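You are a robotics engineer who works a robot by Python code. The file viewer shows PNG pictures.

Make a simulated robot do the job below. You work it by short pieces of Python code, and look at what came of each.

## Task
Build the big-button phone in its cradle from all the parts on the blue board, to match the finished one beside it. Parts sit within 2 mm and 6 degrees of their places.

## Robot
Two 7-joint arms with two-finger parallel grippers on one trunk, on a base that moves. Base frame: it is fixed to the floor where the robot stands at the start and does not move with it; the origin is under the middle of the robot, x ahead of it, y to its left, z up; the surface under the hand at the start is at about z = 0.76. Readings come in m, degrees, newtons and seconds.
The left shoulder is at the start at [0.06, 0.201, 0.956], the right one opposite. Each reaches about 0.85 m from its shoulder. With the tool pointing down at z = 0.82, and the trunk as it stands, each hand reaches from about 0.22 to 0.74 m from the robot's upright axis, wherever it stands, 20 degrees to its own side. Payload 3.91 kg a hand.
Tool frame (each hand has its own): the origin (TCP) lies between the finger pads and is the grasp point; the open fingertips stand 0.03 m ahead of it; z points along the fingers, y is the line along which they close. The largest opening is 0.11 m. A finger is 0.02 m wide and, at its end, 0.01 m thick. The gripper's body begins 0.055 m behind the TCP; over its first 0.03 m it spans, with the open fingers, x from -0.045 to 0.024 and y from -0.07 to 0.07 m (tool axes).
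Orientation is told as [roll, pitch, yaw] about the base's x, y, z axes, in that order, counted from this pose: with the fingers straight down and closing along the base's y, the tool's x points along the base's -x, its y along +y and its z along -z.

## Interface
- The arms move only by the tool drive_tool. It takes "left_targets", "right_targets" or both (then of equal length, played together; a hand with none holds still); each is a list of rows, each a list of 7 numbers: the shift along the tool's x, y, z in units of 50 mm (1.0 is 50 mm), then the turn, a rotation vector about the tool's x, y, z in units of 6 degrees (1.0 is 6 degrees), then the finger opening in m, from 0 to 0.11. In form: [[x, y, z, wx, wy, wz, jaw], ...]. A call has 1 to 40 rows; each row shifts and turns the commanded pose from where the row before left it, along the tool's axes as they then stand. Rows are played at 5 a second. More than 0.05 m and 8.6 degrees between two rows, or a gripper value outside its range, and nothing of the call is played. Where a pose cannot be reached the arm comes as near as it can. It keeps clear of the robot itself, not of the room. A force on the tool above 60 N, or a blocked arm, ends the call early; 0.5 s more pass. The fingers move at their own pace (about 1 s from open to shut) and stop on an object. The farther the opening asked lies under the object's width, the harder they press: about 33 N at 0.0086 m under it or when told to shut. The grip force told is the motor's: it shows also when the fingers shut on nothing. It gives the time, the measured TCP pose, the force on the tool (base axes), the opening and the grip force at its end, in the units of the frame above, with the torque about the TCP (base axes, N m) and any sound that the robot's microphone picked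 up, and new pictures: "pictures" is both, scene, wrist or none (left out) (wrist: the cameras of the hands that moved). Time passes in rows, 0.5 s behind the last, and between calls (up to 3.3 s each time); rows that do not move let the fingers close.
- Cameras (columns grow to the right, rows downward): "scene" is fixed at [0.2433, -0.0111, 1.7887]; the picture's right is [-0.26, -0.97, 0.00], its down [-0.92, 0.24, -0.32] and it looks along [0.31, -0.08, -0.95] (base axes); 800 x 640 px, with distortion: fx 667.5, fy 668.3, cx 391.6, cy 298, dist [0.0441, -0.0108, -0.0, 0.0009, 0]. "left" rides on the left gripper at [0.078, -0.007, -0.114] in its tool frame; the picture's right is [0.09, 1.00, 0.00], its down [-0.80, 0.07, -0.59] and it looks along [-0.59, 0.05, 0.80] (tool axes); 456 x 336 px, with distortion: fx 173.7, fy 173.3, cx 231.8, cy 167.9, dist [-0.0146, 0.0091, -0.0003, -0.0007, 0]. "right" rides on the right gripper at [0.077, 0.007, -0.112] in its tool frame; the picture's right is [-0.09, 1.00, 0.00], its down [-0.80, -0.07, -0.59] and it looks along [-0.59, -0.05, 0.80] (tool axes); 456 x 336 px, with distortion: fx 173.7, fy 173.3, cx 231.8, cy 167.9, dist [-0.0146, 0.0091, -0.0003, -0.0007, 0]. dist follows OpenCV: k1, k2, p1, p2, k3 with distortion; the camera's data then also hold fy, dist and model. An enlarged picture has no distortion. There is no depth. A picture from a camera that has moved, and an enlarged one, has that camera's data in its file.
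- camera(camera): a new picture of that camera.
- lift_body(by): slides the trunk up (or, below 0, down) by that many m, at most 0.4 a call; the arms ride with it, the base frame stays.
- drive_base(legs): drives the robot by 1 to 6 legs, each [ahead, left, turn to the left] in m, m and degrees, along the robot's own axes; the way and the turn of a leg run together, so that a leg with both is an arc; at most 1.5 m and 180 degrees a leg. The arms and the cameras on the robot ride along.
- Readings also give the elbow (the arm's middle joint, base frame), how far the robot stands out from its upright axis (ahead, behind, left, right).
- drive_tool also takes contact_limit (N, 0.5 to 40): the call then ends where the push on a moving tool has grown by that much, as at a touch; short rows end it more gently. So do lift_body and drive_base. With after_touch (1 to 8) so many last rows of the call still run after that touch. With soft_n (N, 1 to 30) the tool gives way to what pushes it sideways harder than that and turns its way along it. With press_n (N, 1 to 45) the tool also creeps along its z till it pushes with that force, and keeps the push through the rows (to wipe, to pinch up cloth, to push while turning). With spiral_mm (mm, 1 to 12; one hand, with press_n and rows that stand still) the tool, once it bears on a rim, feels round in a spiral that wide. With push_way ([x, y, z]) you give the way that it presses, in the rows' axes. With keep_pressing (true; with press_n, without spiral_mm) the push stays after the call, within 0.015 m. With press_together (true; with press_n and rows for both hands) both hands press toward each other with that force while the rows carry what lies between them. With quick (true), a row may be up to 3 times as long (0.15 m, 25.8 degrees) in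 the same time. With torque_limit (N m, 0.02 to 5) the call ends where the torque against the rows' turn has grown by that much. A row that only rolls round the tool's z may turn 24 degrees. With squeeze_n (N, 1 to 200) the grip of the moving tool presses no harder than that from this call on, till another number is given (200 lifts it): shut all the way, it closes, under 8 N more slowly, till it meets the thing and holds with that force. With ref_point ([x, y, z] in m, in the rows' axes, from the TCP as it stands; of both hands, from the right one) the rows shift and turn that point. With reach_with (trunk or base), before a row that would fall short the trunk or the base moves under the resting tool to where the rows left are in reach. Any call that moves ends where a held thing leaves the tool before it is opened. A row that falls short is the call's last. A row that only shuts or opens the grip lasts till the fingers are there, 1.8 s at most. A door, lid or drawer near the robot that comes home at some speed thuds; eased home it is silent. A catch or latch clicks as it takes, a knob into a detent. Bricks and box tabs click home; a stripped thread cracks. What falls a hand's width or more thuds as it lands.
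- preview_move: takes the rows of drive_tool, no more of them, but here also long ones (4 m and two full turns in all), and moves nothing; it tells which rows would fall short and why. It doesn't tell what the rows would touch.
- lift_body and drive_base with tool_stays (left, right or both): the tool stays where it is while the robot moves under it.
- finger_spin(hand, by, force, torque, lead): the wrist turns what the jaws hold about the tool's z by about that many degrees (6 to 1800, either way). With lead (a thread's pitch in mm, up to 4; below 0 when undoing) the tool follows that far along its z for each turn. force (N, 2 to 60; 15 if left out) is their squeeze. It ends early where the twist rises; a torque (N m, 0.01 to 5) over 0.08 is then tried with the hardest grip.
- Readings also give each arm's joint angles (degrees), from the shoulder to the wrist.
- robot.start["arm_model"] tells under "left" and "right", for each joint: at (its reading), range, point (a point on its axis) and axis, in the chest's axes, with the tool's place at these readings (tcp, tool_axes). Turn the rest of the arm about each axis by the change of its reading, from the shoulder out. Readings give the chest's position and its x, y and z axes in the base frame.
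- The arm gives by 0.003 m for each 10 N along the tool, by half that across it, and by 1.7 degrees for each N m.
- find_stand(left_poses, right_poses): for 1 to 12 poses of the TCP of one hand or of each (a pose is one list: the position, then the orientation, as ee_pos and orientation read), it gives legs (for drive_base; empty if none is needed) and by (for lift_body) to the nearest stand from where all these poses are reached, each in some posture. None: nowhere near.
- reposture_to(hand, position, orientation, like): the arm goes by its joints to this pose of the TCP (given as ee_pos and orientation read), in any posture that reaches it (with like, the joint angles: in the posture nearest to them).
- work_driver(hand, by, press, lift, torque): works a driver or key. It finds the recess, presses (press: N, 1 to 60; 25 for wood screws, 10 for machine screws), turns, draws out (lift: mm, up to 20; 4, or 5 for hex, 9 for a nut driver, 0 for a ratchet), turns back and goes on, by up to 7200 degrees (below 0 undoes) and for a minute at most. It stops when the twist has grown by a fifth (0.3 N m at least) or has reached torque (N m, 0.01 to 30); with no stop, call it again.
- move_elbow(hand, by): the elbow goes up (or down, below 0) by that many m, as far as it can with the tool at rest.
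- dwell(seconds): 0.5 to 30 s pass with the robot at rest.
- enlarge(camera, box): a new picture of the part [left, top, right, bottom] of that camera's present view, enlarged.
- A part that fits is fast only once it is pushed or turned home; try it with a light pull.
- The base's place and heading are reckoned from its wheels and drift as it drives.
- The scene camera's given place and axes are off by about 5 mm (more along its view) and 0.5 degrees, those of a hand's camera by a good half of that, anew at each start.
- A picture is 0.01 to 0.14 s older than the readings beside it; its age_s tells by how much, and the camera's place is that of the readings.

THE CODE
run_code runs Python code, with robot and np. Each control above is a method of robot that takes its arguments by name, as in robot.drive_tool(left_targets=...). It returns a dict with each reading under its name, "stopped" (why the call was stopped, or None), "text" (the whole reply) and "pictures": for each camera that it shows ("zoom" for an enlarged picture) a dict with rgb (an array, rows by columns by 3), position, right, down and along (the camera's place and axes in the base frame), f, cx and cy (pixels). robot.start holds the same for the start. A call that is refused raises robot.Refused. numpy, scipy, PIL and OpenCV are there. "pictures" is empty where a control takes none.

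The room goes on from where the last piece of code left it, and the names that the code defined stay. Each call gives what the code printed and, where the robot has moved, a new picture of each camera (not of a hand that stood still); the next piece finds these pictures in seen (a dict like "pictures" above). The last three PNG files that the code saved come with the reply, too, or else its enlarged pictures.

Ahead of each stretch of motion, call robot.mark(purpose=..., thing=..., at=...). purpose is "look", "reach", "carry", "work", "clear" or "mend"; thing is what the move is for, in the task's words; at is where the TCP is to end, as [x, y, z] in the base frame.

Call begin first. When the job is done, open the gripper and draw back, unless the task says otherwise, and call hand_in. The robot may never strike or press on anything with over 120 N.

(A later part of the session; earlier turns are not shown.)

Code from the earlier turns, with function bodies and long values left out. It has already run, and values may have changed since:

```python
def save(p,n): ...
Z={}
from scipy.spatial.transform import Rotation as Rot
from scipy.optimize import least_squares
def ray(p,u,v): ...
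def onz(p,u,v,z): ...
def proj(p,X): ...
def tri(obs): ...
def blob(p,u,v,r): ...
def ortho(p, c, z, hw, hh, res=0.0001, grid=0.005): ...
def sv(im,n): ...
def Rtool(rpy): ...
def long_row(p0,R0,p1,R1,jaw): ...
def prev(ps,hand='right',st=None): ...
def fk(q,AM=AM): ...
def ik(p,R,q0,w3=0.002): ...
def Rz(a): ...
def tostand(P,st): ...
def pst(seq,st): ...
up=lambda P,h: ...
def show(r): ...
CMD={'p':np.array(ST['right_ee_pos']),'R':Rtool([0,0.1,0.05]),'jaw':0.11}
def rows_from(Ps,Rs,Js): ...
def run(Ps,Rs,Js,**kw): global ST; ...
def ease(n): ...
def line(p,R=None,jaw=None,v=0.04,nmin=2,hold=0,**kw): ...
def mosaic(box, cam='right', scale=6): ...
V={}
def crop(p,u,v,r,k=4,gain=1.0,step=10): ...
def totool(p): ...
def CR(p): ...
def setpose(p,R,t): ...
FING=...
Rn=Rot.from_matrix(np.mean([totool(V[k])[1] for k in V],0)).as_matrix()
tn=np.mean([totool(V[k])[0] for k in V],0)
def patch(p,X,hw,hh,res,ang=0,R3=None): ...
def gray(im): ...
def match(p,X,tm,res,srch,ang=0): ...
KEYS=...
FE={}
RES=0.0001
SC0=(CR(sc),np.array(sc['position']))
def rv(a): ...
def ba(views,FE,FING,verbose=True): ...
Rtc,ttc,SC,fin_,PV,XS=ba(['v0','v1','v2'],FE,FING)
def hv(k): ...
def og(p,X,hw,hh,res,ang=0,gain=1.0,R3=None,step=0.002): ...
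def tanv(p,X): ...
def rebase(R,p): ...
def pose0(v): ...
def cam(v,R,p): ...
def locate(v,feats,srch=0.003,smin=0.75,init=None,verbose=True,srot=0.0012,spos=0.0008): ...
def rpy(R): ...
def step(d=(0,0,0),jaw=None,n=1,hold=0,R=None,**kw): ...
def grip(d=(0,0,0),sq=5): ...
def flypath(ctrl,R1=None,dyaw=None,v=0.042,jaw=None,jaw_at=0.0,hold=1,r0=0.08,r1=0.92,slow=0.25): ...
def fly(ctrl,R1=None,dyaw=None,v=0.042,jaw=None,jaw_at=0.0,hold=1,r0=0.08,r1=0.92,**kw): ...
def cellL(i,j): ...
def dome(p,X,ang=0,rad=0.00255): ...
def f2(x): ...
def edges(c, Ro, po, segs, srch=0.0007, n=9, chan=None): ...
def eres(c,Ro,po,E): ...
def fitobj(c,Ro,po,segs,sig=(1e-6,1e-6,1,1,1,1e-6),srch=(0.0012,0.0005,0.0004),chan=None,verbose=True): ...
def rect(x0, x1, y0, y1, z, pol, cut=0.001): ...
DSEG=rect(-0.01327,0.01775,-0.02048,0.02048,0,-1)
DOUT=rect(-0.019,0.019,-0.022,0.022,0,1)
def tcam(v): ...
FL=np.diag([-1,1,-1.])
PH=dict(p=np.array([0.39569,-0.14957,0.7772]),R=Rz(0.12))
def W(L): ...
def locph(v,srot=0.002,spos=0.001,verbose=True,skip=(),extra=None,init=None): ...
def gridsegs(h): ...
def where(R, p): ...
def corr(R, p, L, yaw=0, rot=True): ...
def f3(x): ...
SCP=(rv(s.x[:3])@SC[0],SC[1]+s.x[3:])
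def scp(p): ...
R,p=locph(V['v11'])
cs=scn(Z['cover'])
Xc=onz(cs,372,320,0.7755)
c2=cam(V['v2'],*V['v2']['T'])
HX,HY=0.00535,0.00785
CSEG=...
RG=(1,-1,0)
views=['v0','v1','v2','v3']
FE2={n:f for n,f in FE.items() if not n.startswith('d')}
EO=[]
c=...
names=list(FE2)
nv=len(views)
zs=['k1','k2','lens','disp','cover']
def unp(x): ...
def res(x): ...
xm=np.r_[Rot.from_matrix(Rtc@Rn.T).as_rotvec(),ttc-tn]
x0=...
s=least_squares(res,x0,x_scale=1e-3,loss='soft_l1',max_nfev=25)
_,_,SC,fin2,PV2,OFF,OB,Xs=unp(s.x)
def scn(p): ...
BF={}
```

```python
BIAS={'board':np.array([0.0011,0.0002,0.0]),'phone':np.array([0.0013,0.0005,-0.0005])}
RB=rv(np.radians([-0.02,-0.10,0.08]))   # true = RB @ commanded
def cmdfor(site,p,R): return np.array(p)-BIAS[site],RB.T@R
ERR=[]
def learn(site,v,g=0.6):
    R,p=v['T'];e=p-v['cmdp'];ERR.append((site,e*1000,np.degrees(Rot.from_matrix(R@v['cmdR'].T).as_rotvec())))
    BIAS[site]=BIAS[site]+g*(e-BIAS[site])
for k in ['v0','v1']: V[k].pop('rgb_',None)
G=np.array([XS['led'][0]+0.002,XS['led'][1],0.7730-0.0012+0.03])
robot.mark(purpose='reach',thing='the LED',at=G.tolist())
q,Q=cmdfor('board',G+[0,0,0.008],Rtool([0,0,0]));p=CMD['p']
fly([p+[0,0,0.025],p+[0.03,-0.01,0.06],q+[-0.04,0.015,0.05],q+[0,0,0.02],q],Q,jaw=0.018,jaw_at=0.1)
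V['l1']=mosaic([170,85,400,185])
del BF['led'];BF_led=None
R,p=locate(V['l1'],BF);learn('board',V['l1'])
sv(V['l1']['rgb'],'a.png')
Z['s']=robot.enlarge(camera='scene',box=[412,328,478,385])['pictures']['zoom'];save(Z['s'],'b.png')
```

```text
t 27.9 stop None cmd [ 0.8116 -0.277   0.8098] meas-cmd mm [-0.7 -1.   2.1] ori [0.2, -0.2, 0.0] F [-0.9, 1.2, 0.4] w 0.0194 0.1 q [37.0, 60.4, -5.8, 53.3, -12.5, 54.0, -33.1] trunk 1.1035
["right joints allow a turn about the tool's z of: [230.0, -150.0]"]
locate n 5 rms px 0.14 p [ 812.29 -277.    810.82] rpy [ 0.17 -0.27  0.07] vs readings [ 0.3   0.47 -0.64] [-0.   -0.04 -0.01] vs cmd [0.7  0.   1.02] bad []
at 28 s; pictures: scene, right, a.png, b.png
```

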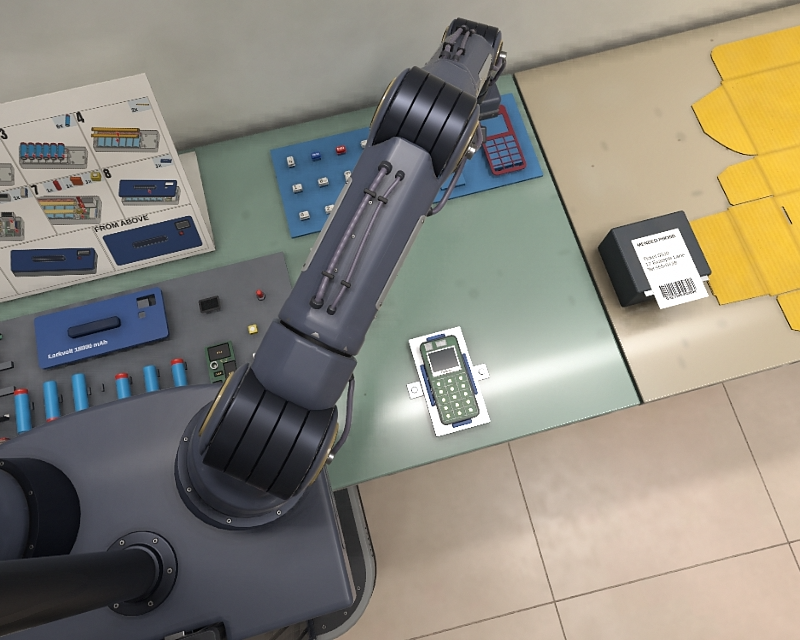

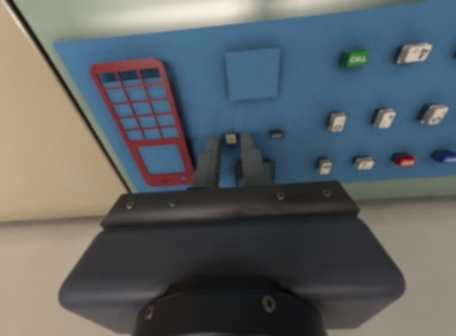

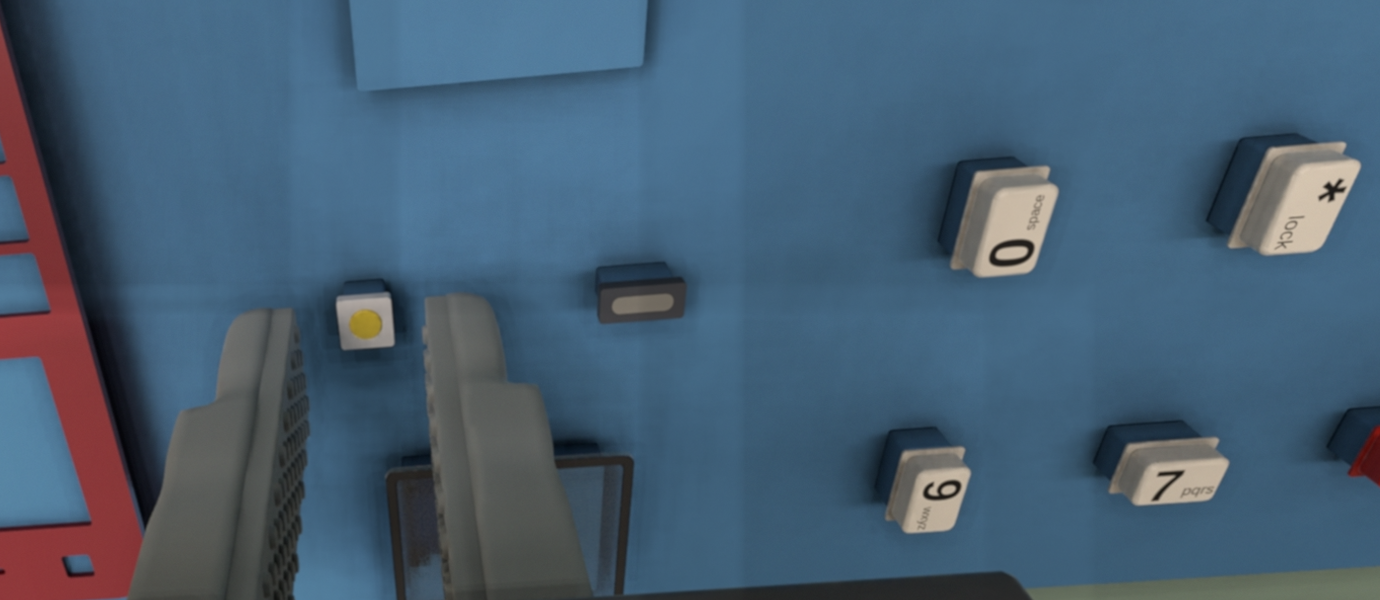

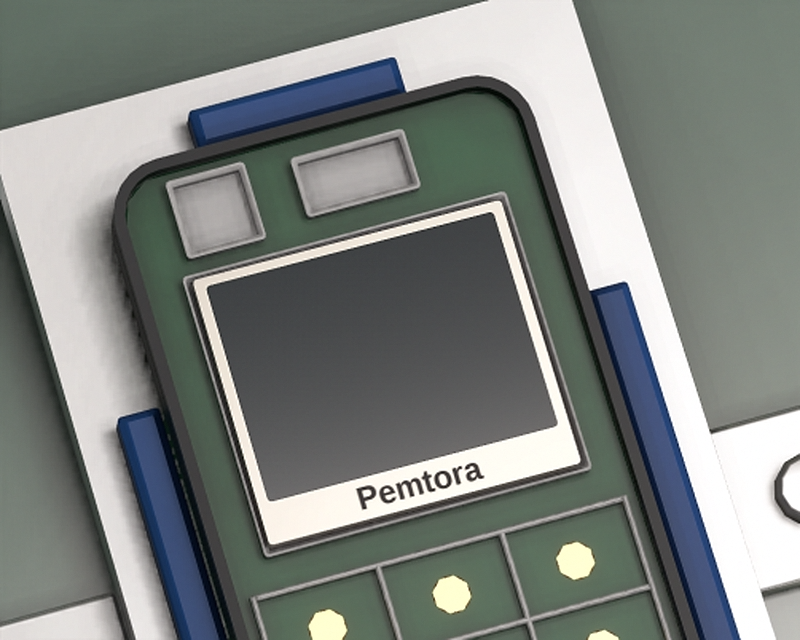

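```python
c=cam(V['l1'],*V['l1']['T'])
ims=[]
for n in ['0','*','7']:
    ims.append(og(c,XS[n]+[-0.001,-0.003,0],0.013,0.013,0.00005,gain=1.2));print(n,tanv(c,XS[n]))
sv(np.hstack(ims),'a.png')
LEDT=patch(scn(Z['lens']),XS['led'],0.0036,0.0036,RES)[0]
print(match(c,XS['led'],LEDT,RES,0.002),XS['led'])
def descend_grip(site,G,R,sq=4,n=3,jaw=None):
    q,Q=cmdfor(site,G,R);p=CMD['p'];r_=Rot.from_matrix(Q@CMD['R'].T).as_rotvec();s=ease(n)
    jaw=CMD['jaw'] if jaw is None else jaw
    return run([p+(q-p)*k for k in s]+[q,q],[rv(r_*k)@CMD['R'] for k in s]+[Q,Q],[jaw]*n+[0.0,0.0],squeeze_n=sq)
BIAS['board'][2]=0.0008
descend_grip('board',G,Rtool([0,0,0]))
V['l2']=mosaic([195,100,400,185])
R,p=locate(V['l2'],BF);learn('board',V['l2'])
c=cam(V['l2'],R,p)
uv,s_,Y=match(c,XS['led'],LEDT,RES,0.002);print(s_,(Y-XS['led'])*1000,'in tool',R.T@(Y-p)*1000)
sv(V['l2']['rgb'],'b.png')
```

```text
0 [0.4658 0.6258]
* [0.4634 0.915 ]
7 [0.813  0.9108]
(array([364.6761, 324.7907]), 0.7847698926925659, array([ 0.8108, -0.2767,  0.7732])) [ 0.8107 -0.2768  0.7732]
t 31.1 stop None cmd [ 0.8118 -0.2769  0.801 ] meas-cmd mm [ 1.6 -1.7  2.1] ori [0.0, 0.0, 0.1] F [0.1, -0.1, -0.5] w 0.0084 5.1 q [37.1, 61.8, -5.9, 52.3, -12.5, 53.7, -33.0] trunk 1.1035
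["right joints allow a turn about the tool's z of: [230.0, -150.0]"]
locate n 4 rms px 0.20 p [ 813.31 -276.81  801.53] rpy [ 0.04 -0.03  0.11] vs readings [-0.31  0.77 -0.78] [-0.   -0.03 -0.01] vs cmd [1.48 0.07 0.53] bad []
Traceback (most recent call last):
  File "code43", line 18, in <module>
    uv,s_,Y=match(c,XS['led'],LEDT,RES,0.002);print(s_,(Y-XS['led'])*1000,'in tool',R.T@(Y-p)*1000)
                                                        ~^~~~~~~~~~
TypeError: unsupported operand type(s) for -: 'NoneType' and 'float'
at 31 s; pictures: scene, right, a.png
```

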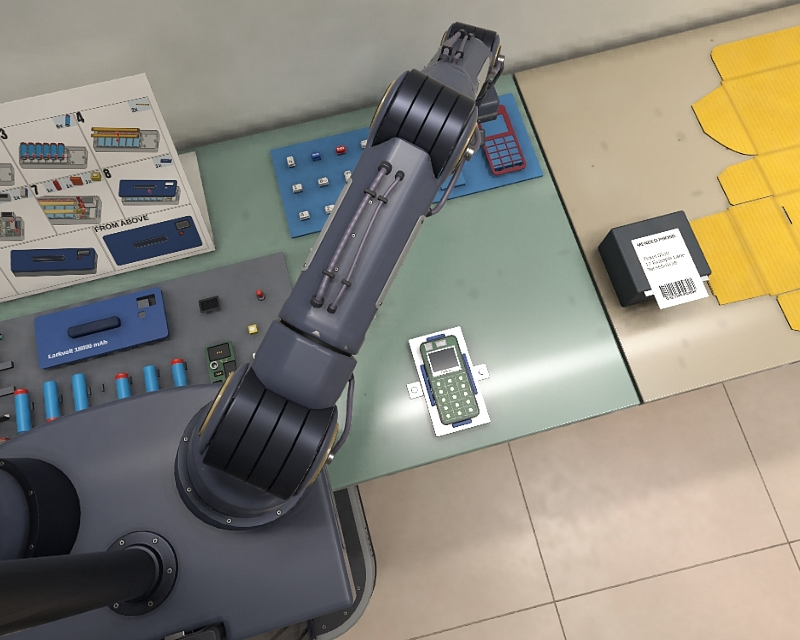

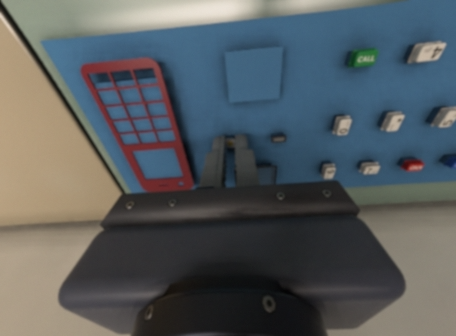

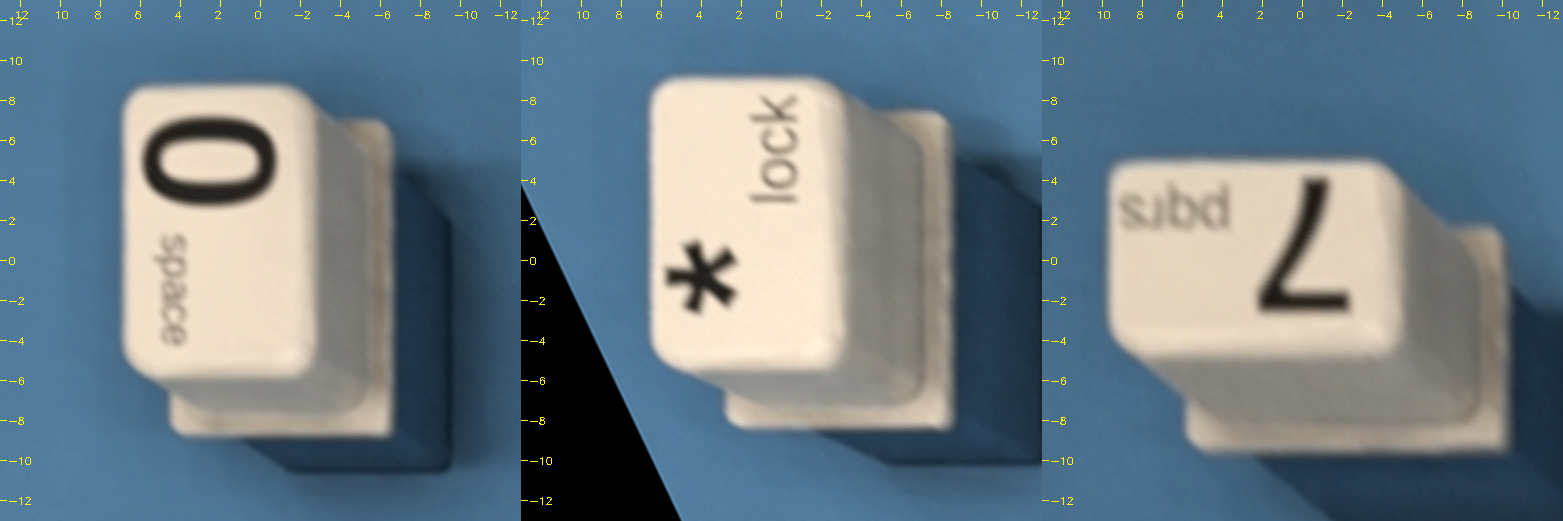

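```python
sv(np.hstack([crop(V['l2'],215,250,100,4,2.0),og(c,XS['led'],0.016,0.016,0.00004,gain=2.0)[:800]]),'b.png')
```

```text
at 31 s; pictures: b.png
```

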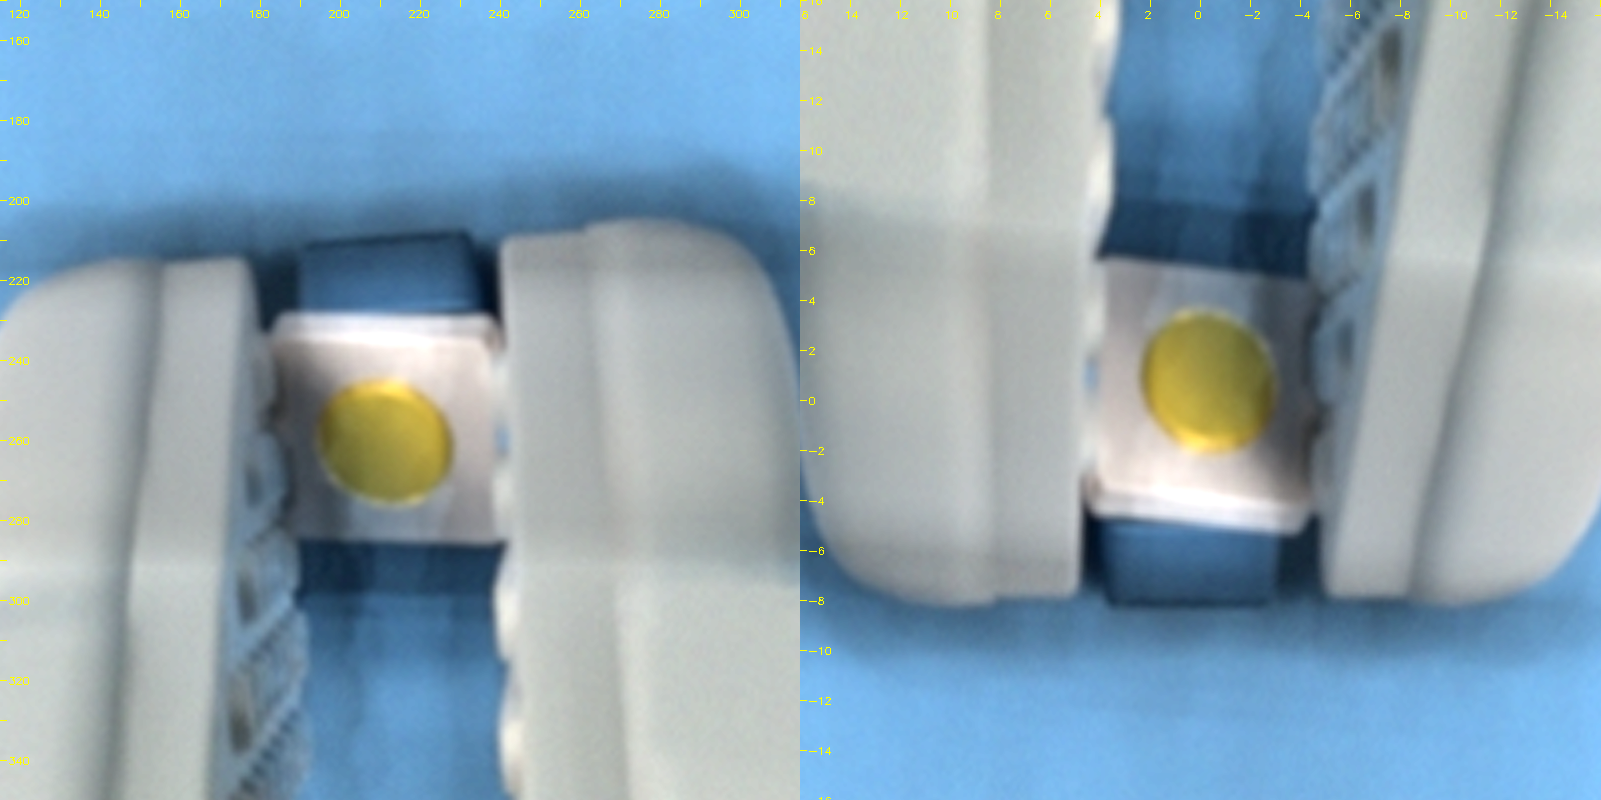

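```python
robot.mark(purpose='carry',thing='the LED',at=[0.482,-0.1335,0.81])
p=CMD['p']
run([p,p,p+[0,0,0.001],p+[0,0,0.002]],[CMD['R']]*4,[0.0]*4,squeeze_n=2)
V['l3']=mosaic([195,100,400,185])
R,p=locate(V['l3'],BF);learn('board',V['l3'],0.4)
R2,p2=V['l2']['T'];X=R2.T@(XS['led']-p2)
sv(np.hstack([og(tcam(V[k]),X,0.014,0.014,0.00004,gain=2.0,R3=FL) for k in ['l2','l3']]),'b.png')
```

```text
t 32.1 stop None cmd [ 0.8118 -0.2769  0.803 ] meas-cmd mm [ 2.  -0.6  0.4] ori [0.1, -0.4, 0.1] F [-0.7, -0.5, 0.6] w 0.0088 3.3 q [37.2, 61.3, -5.8, 52.8, -12.5, 53.3, -33.2] trunk 1.1035
["right joints allow a turn about the tool's z of: [230.0, -150.0]"]
locate n 4 rms px 0.19 p [ 812.98 -277.36  803.36] rpy [ 0.09 -0.41  0.11] vs readings [-0.47  0.77 -0.26] [-0.02 -0.02  0.03] vs cmd [ 1.14 -0.48  0.36] bad []
at 32 s; pictures: scene, b.png
```

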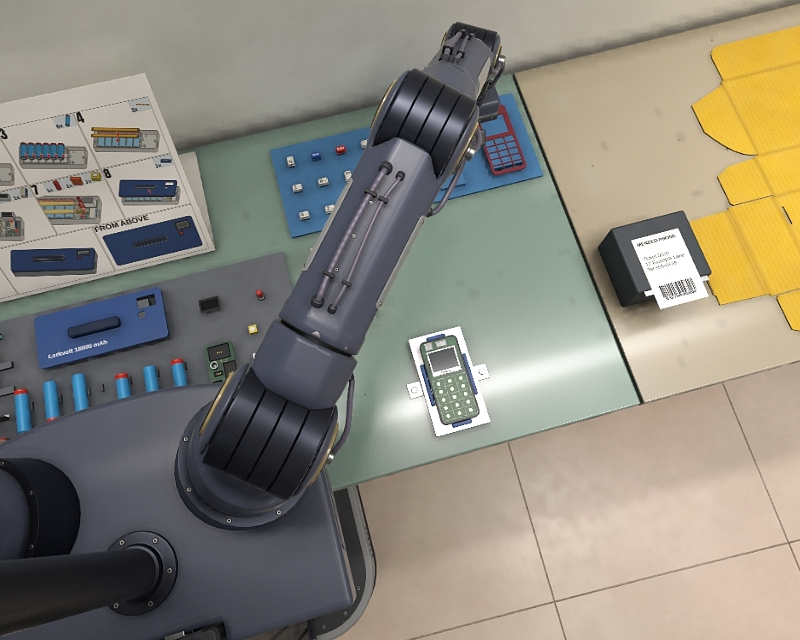

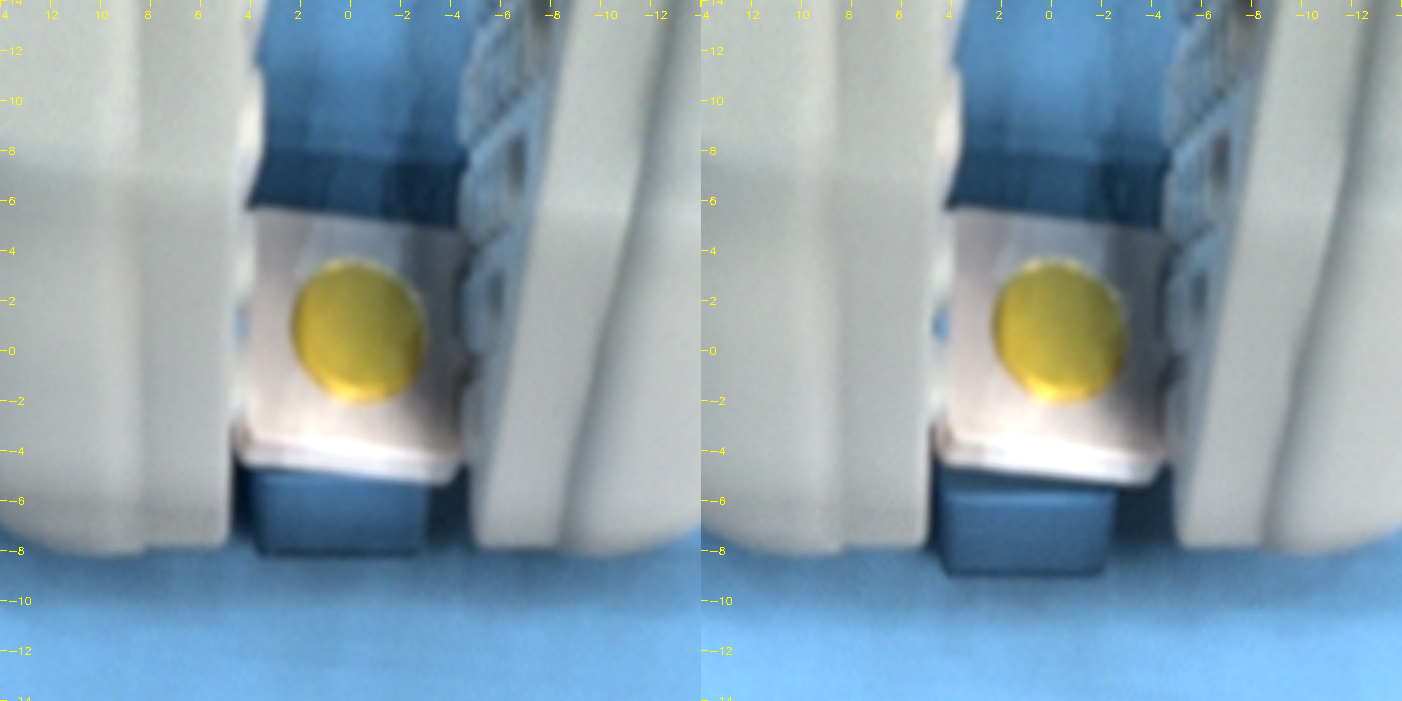

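```python
HELD=dict(R=FL.copy(),p=np.array([0.0022,-0.0002,0.0275]))
def aim(L,yaw=0):
    Rw=PH['R']@Rz(yaw)@HELD['R'].T
    return W(L)-Rw@HELD['p'],Rw
LEDL=np.array([0.08425,0.016,0])
g,Rg=aim(LEDL+[0,-0.0003,0.010]);q,Q=cmdfor('phone',g,Rg);p=CMD['p']
fly([p+[0,0,0.02],p+[-0.03,0.01,0.055],q+[0.04,-0.015,0.05],q+[0,0,0.02],q],Q)
V['l4']=mosaic([185,0,280,165])
R,p=locph(V['l4']);learn('phone',V['l4']);print(where(R,p))
c=cam(V['l4'],R,p)
Z['s']=robot.enlarge(camera='scene',box=[412,335,478,392])['pictures']['zoom']
sv(np.hstack([og(tcam(V[k]),X,0.014,0.014,0.00004,gain=2.0,R3=FL) for k in ['l3','l4']]),'b.png')
sv(V['l4']['rgb'],'a.png');save(Z['s'],'c.png')
```

```text
t 35.2 stop None cmd [ 0.4808 -0.134   0.8152] meas-cmd mm [ 1.5 -1.6  2. ] ori [0.0, -0.2, 0.0] F [-0.5, -0.4, -0.6] w 0.0088 3.9 q [47.0, 30.7, -18.4, 132.6, -24.0, 0.1, -37.5] trunk 1.106
["right joints allow a turn about the tool's z of: [360.0, -270.0]"]
locph n 7 rms 0.07 p [ 482.78 -134.85  816.26] rpy [ 0.02 -0.11  0.09] vs readings [ 0.23  0.38 -0.41] [ 0.01 -0.02  0.08] vs cmd [ 1.98 -0.86  1.06] [ 0.   -0.21  0.05] bad []
(array([84.9794, 14.3508, 11.5581]), array([ 0.0226, -0.1142, -0.0344]))
at 35 s; pictures: scene, right, b.png, a.png, c.png
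```

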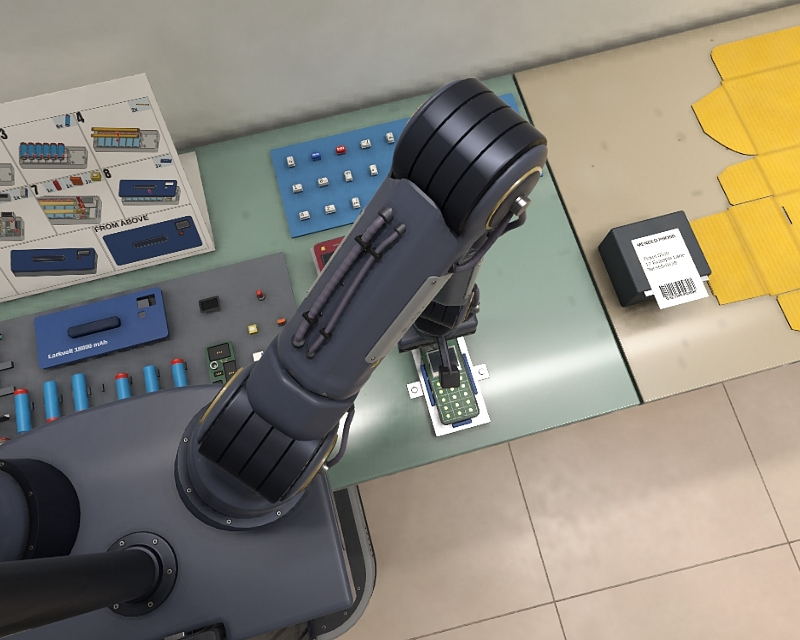

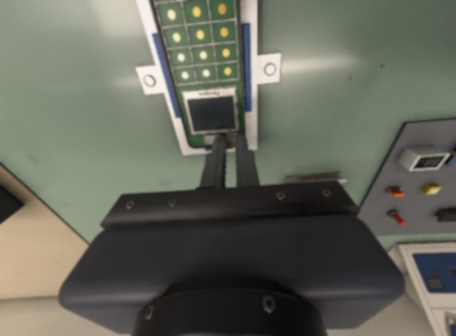

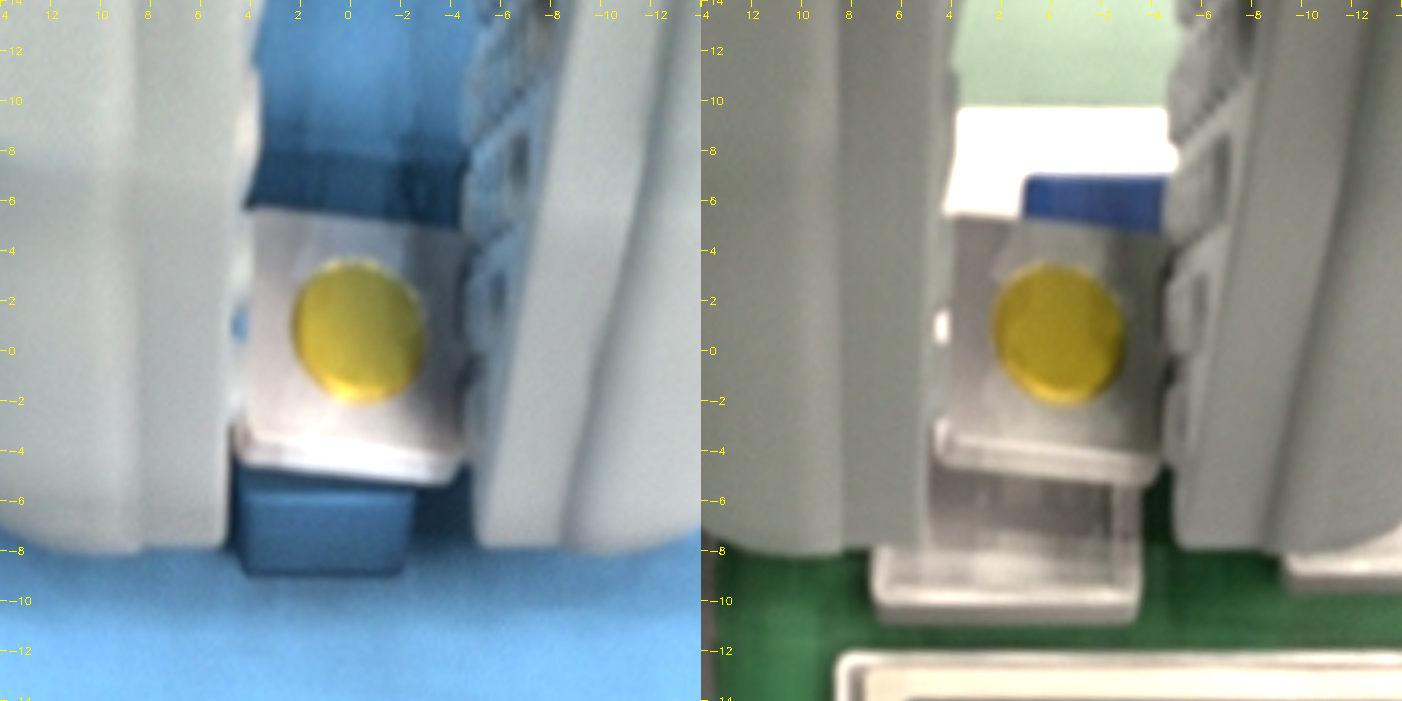

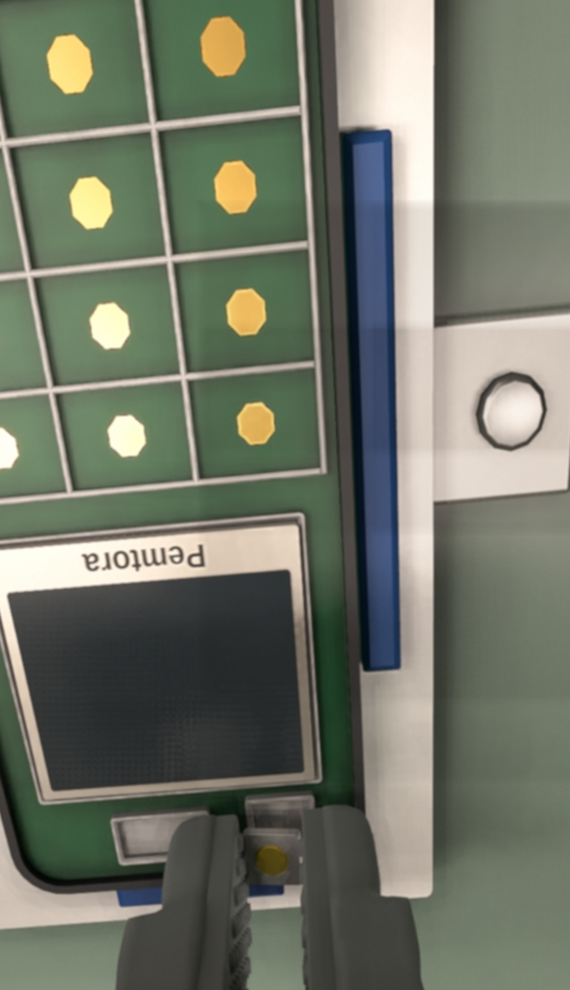

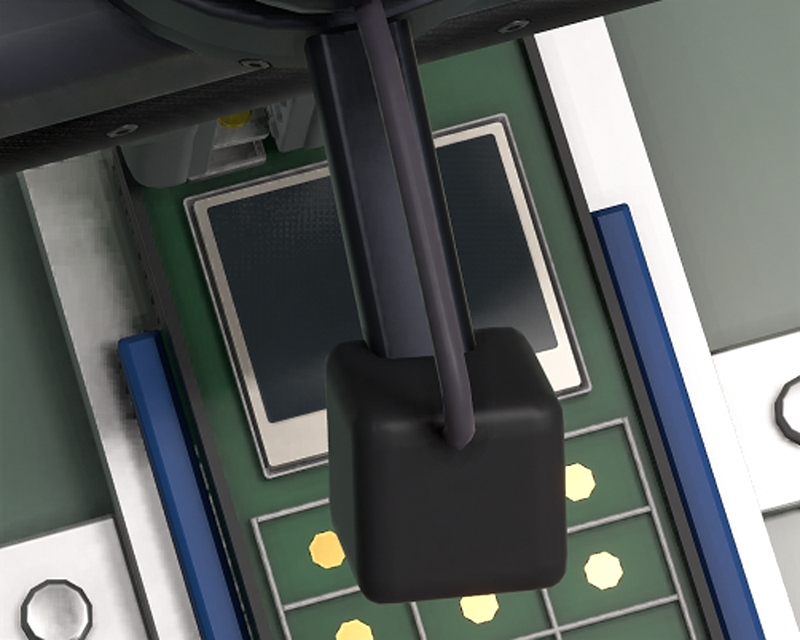

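```python
SCP=(SCP[0],SCP[1]+np.array([0.00024,0.00010,0]))
cs=scp(Z['s'])
for ij in [(1,2),(0,0)]:
    d=dome(cs,W(cellL(*ij)))
    if d: print(ij,(onz(cs,*d[0],PH['p'][2])-W(cellL(*ij)))*1000)
Xl=p+R@HELD['p']
sv(np.hstack([og(cc,Xl,0.012,0.012,0.00003,gain=2.5,step=0.001) for cc in [cs,c]]),'b.png')
print(tanv(cs,Xl+[-0.0045,0,0]),tanv(c,Xl+[-0.0045,0,0]))
```

```text
(1, 2) [-0.1301 -0.0086  0.    ]
(0, 0) [-0.1307  0.0982  0.    ]
[ 0.2322 -0.1259] [ 0.5144 -0.0516]
at 35 s; pictures: b.png
```

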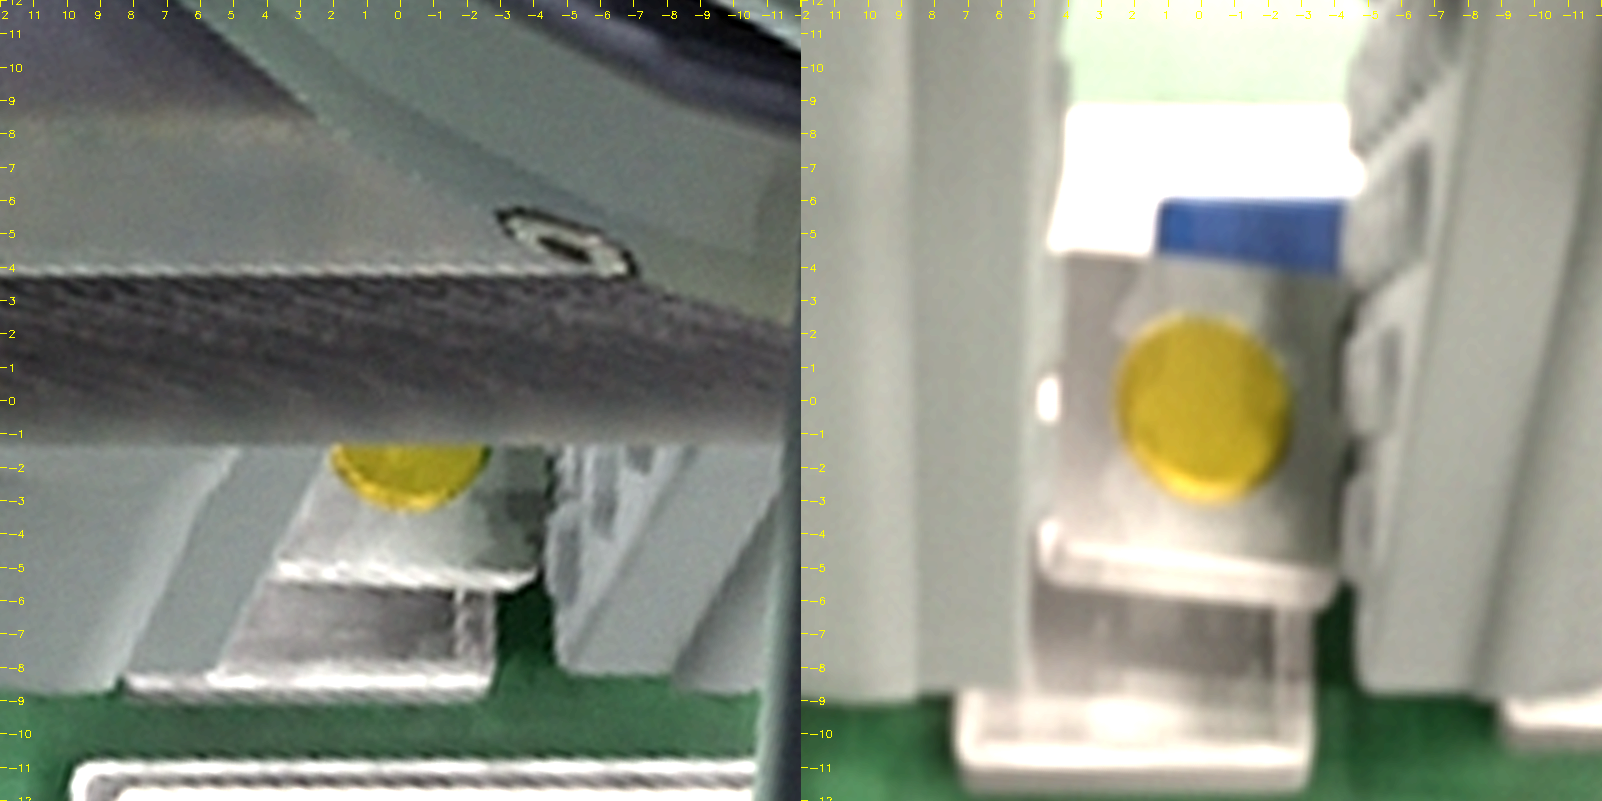

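```python
HELD=dict(R=FL.copy(),p=np.array([0.0028,0.0001,0.030]))   # point under the LED at fingertip level
BIAS['phone']=np.array([0.0018,-0.0006,0.0008])
g,Rg=aim(LEDL+[0,0,0.0033]);q,Q=cmdfor('phone',g,Rg)
line(q,Q,v=0.006,hold=1)
V['l5']=mosaic([165,30,250,165])
R,p=locph(V['l5']);learn('phone',V['l5']);print(where(R,p))
sv(og(cam(V['l5'],R,p),W(LEDL+[0,0,0.0017]),0.016,0.016,0.00004,gain=2,step=0.001),'a.png')
```

```text
t 36.0 stop None cmd [ 0.4809 -0.1329  0.8097] meas-cmd mm [ 0.9 -1.7  0. ] ori [0.0, -0.1, 0.0] F [1.0, 0.3, 1.0] w 0.0088 3.7 q [46.8, 32.3, -18.7, 132.4, -23.9, -1.2, -37.3] trunk 1.1061
["right joints allow a turn about the tool's z of: [320.0, -200.0]"]
locph n 6 rms 0.03 p [ 482.97 -133.75  810.13] rpy [ 0.05 -0.11  0.03] vs readings [0.3  0.48 0.34] [-0.   -0.    0.01] vs cmd [ 2.07 -0.86  0.43] [ 0.03 -0.21 -0.01] bad []
(array([84.573 , 15.7691,  2.9212]), array([ 0.0488, -0.1086, -0.0899]))
at 36 s; pictures: scene, right, a.png
```

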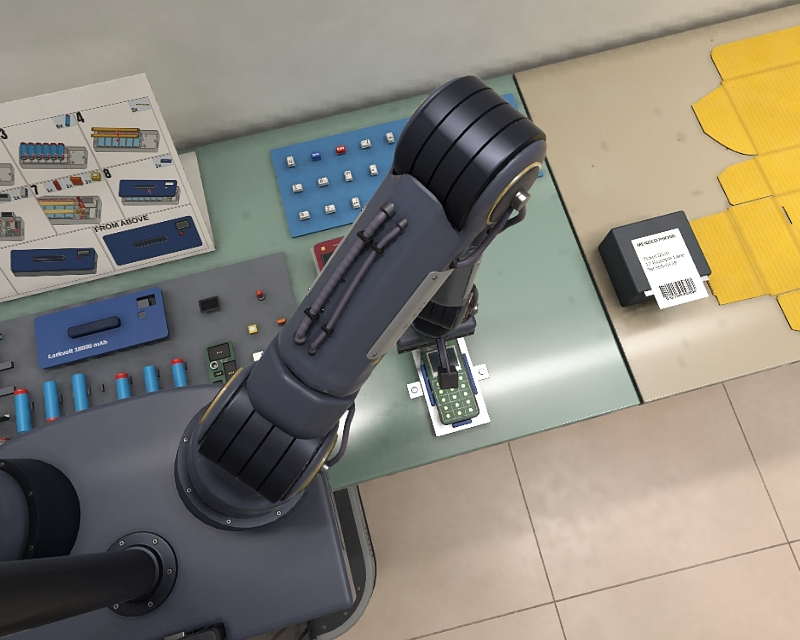

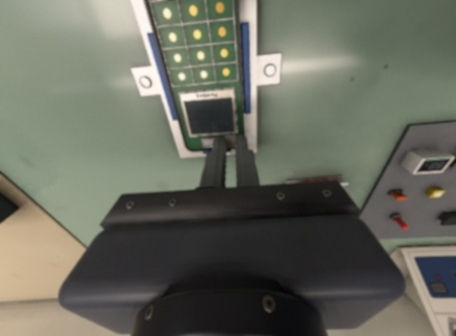

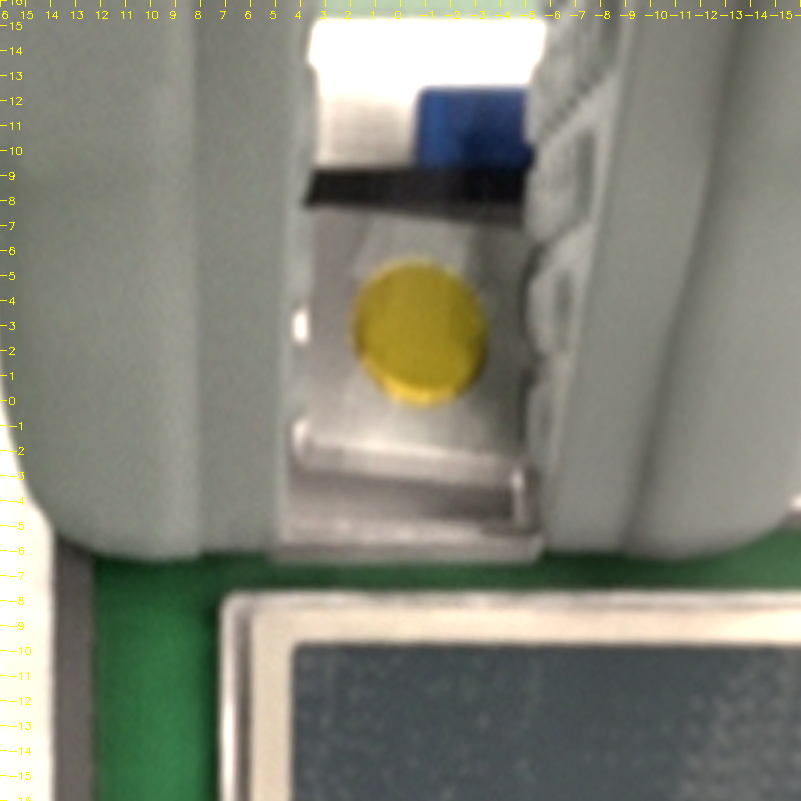

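```python
step([-0.0003,0.00023,0.0001],n=1)
V['l6']=mosaic([165,30,250,165])
R,p=locph(V['l6']);learn('phone',V['l6']);print(where(R,p))
sv(og(cam(V['l6'],R,p),W(LEDL+[0,0,0.0017]),0.016,0.016,0.00004,gain=2,step=0.001),'a.png')
```

```text
t 36.4 stop None cmd [ 0.4806 -0.1327  0.8098] meas-cmd mm [ 1.1 -1.9 -0.1] ori [0.0, -0.2, 0.0] F [0.2, -1.7, 2.8] w 0.0088 4.2 q [46.8, 32.3, -18.8, 132.4, -23.9, -1.3, -37.3] trunk 1.106
["right joints allow a turn about the tool's z of: [320.0, -200.0]"]
locph n 6 rms 0.03 p [ 482.95 -133.73  810.15] rpy [ 0.02 -0.16  0.03] vs readings [0.32 0.43 0.32] [0.   0.01 0.01] vs cmd [ 2.34 -1.07  0.35] [ 0.   -0.26 -0.01] bad []
(array([84.5736, 15.7761,  2.9399]), array([ 0.0243, -0.1598, -0.0897]))
at 36 s; pictures: scene, a.png
```

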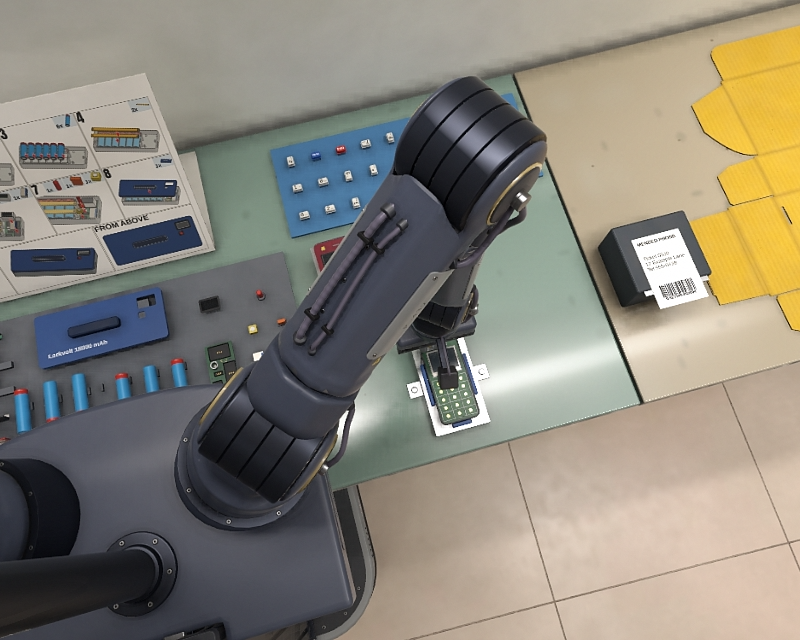

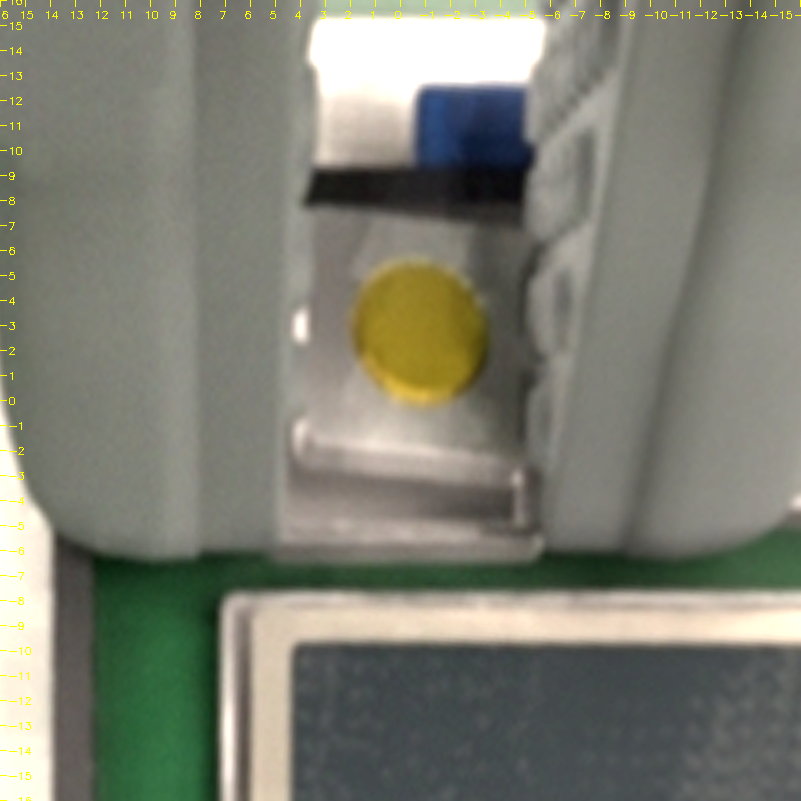

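```python
BIAS['phone']=np.array([0.00205,-0.0008,0.0001])
step([0,0,0.0007],n=1)
V['l7']=mosaic([165,30,250,165])
R,p=locph(V['l7']);learn('phone',V['l7']);print(where(R,p))
sv(og(cam(V['l7'],R,p),W(LEDL+[0,0,0.0017]),0.016,0.016,0.00004,gain=2,step=0.001),'a.png')
```

```text
t 36.9 stop None cmd [ 0.4806 -0.1327  0.8105] meas-cmd mm [ 1.2 -0.5  0.6] ori [0.0, -0.1, 0.0] F [-0.4, 0.2, -0.9] w 0.0088 4.0 q [46.5, 32.2, -19.0, 132.6, -23.8, -1.3, -37.3] trunk 1.106
["right joints allow a turn about the tool's z of: [320.0, -200.0]"]
locph n 6 rms 0.03 p [ 483.04 -133.21  810.32] rpy [ 0.05 -0.03 -0.03] vs readings [ 0.8  -0.25  0.3 ] [-0.01 -0.   -0.08] vs cmd [ 2.43 -0.55 -0.18] [ 0.02 -0.13 -0.07] bad []
(array([84.596 , 16.3125,  3.1232]), array([ 0.045 , -0.0271, -0.1488]))
at 37 s; pictures: scene, a.png
```

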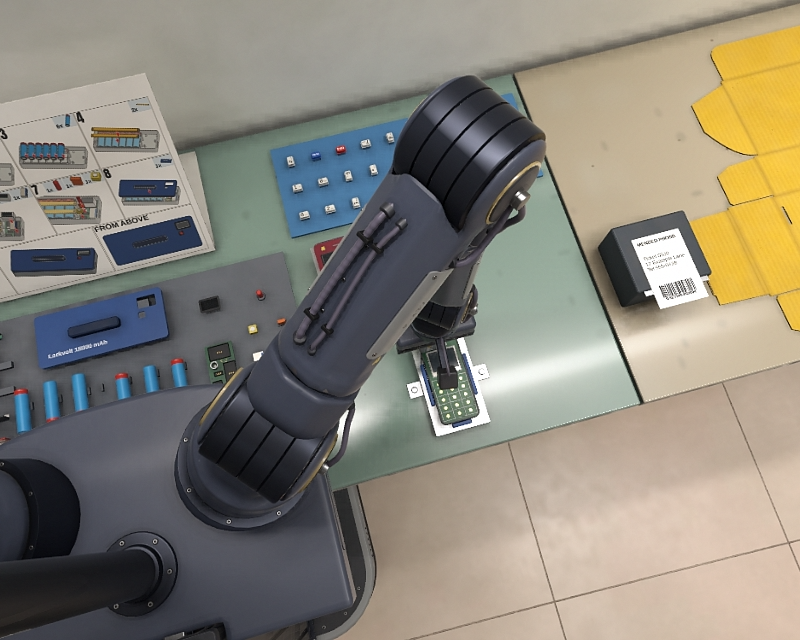

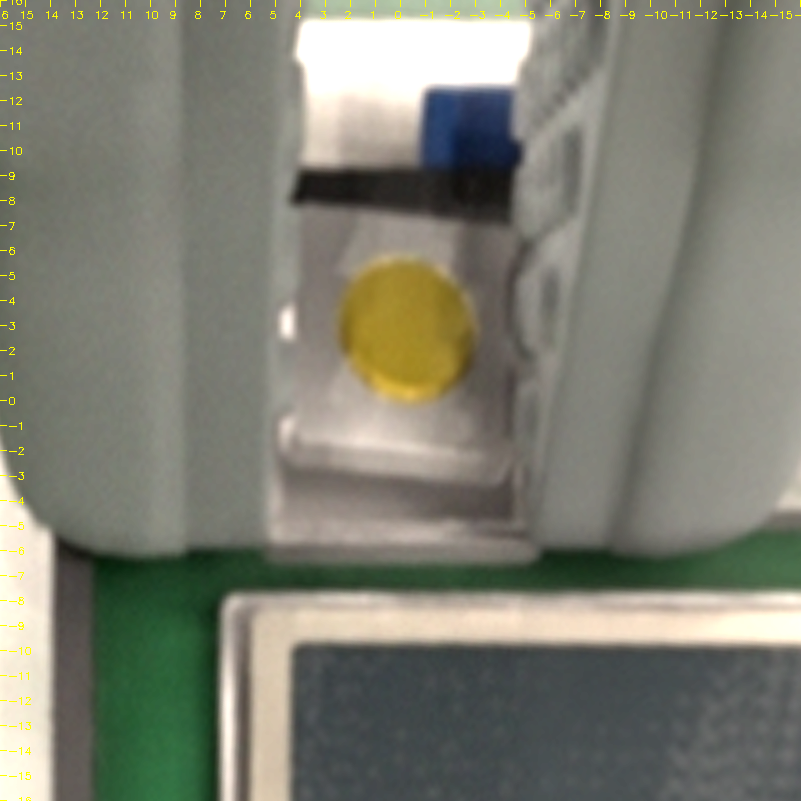

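```python
p0_=CMD['p']+[-0.00033,-0.00025,0]
run([p0_,p0_+[0,0,-0.0006]],[CMD['R']]*2,[0.0]*2)
V['l8']=mosaic([165,30,250,165])
R,p=locph(V['l8']);print(where(R,p))
sv(og(cam(V['l8'],R,p),W(LEDL+[0,0,0.0017]),0.016,0.016,0.00004,gain=2,step=0.001),'a.png')
```

```text
t 37.5 stop None cmd [ 0.4803 -0.1329  0.8099] meas-cmd mm [ 0.6 -0.3  0. ] ori [0.0, -0.2, 0.0] F [0.0, 0.0, 2.2] w 0.0088 3.9 q [46.9, 32.3, -18.8, 132.6, -23.9, -1.5, -37.4] trunk 1.106
["right joints allow a turn about the tool's z of: [320.0, -200.0]"]
locph n 7 rms 0.03 p [ 482.34 -133.08  810.08] rpy [ 0.03 -0.15 -0.06] vs readings [ 0.93  0.24 -0.23] [ 0.01 -0.01 -0.13] vs cmd [ 2.06 -0.18  0.18] [ 0.01 -0.25 -0.1 ] bad []
(array([83.9606, 16.4303,  2.8742]), array([ 0.033 , -0.1517, -0.1839]))
at 38 s; pictures: scene, a.png
```

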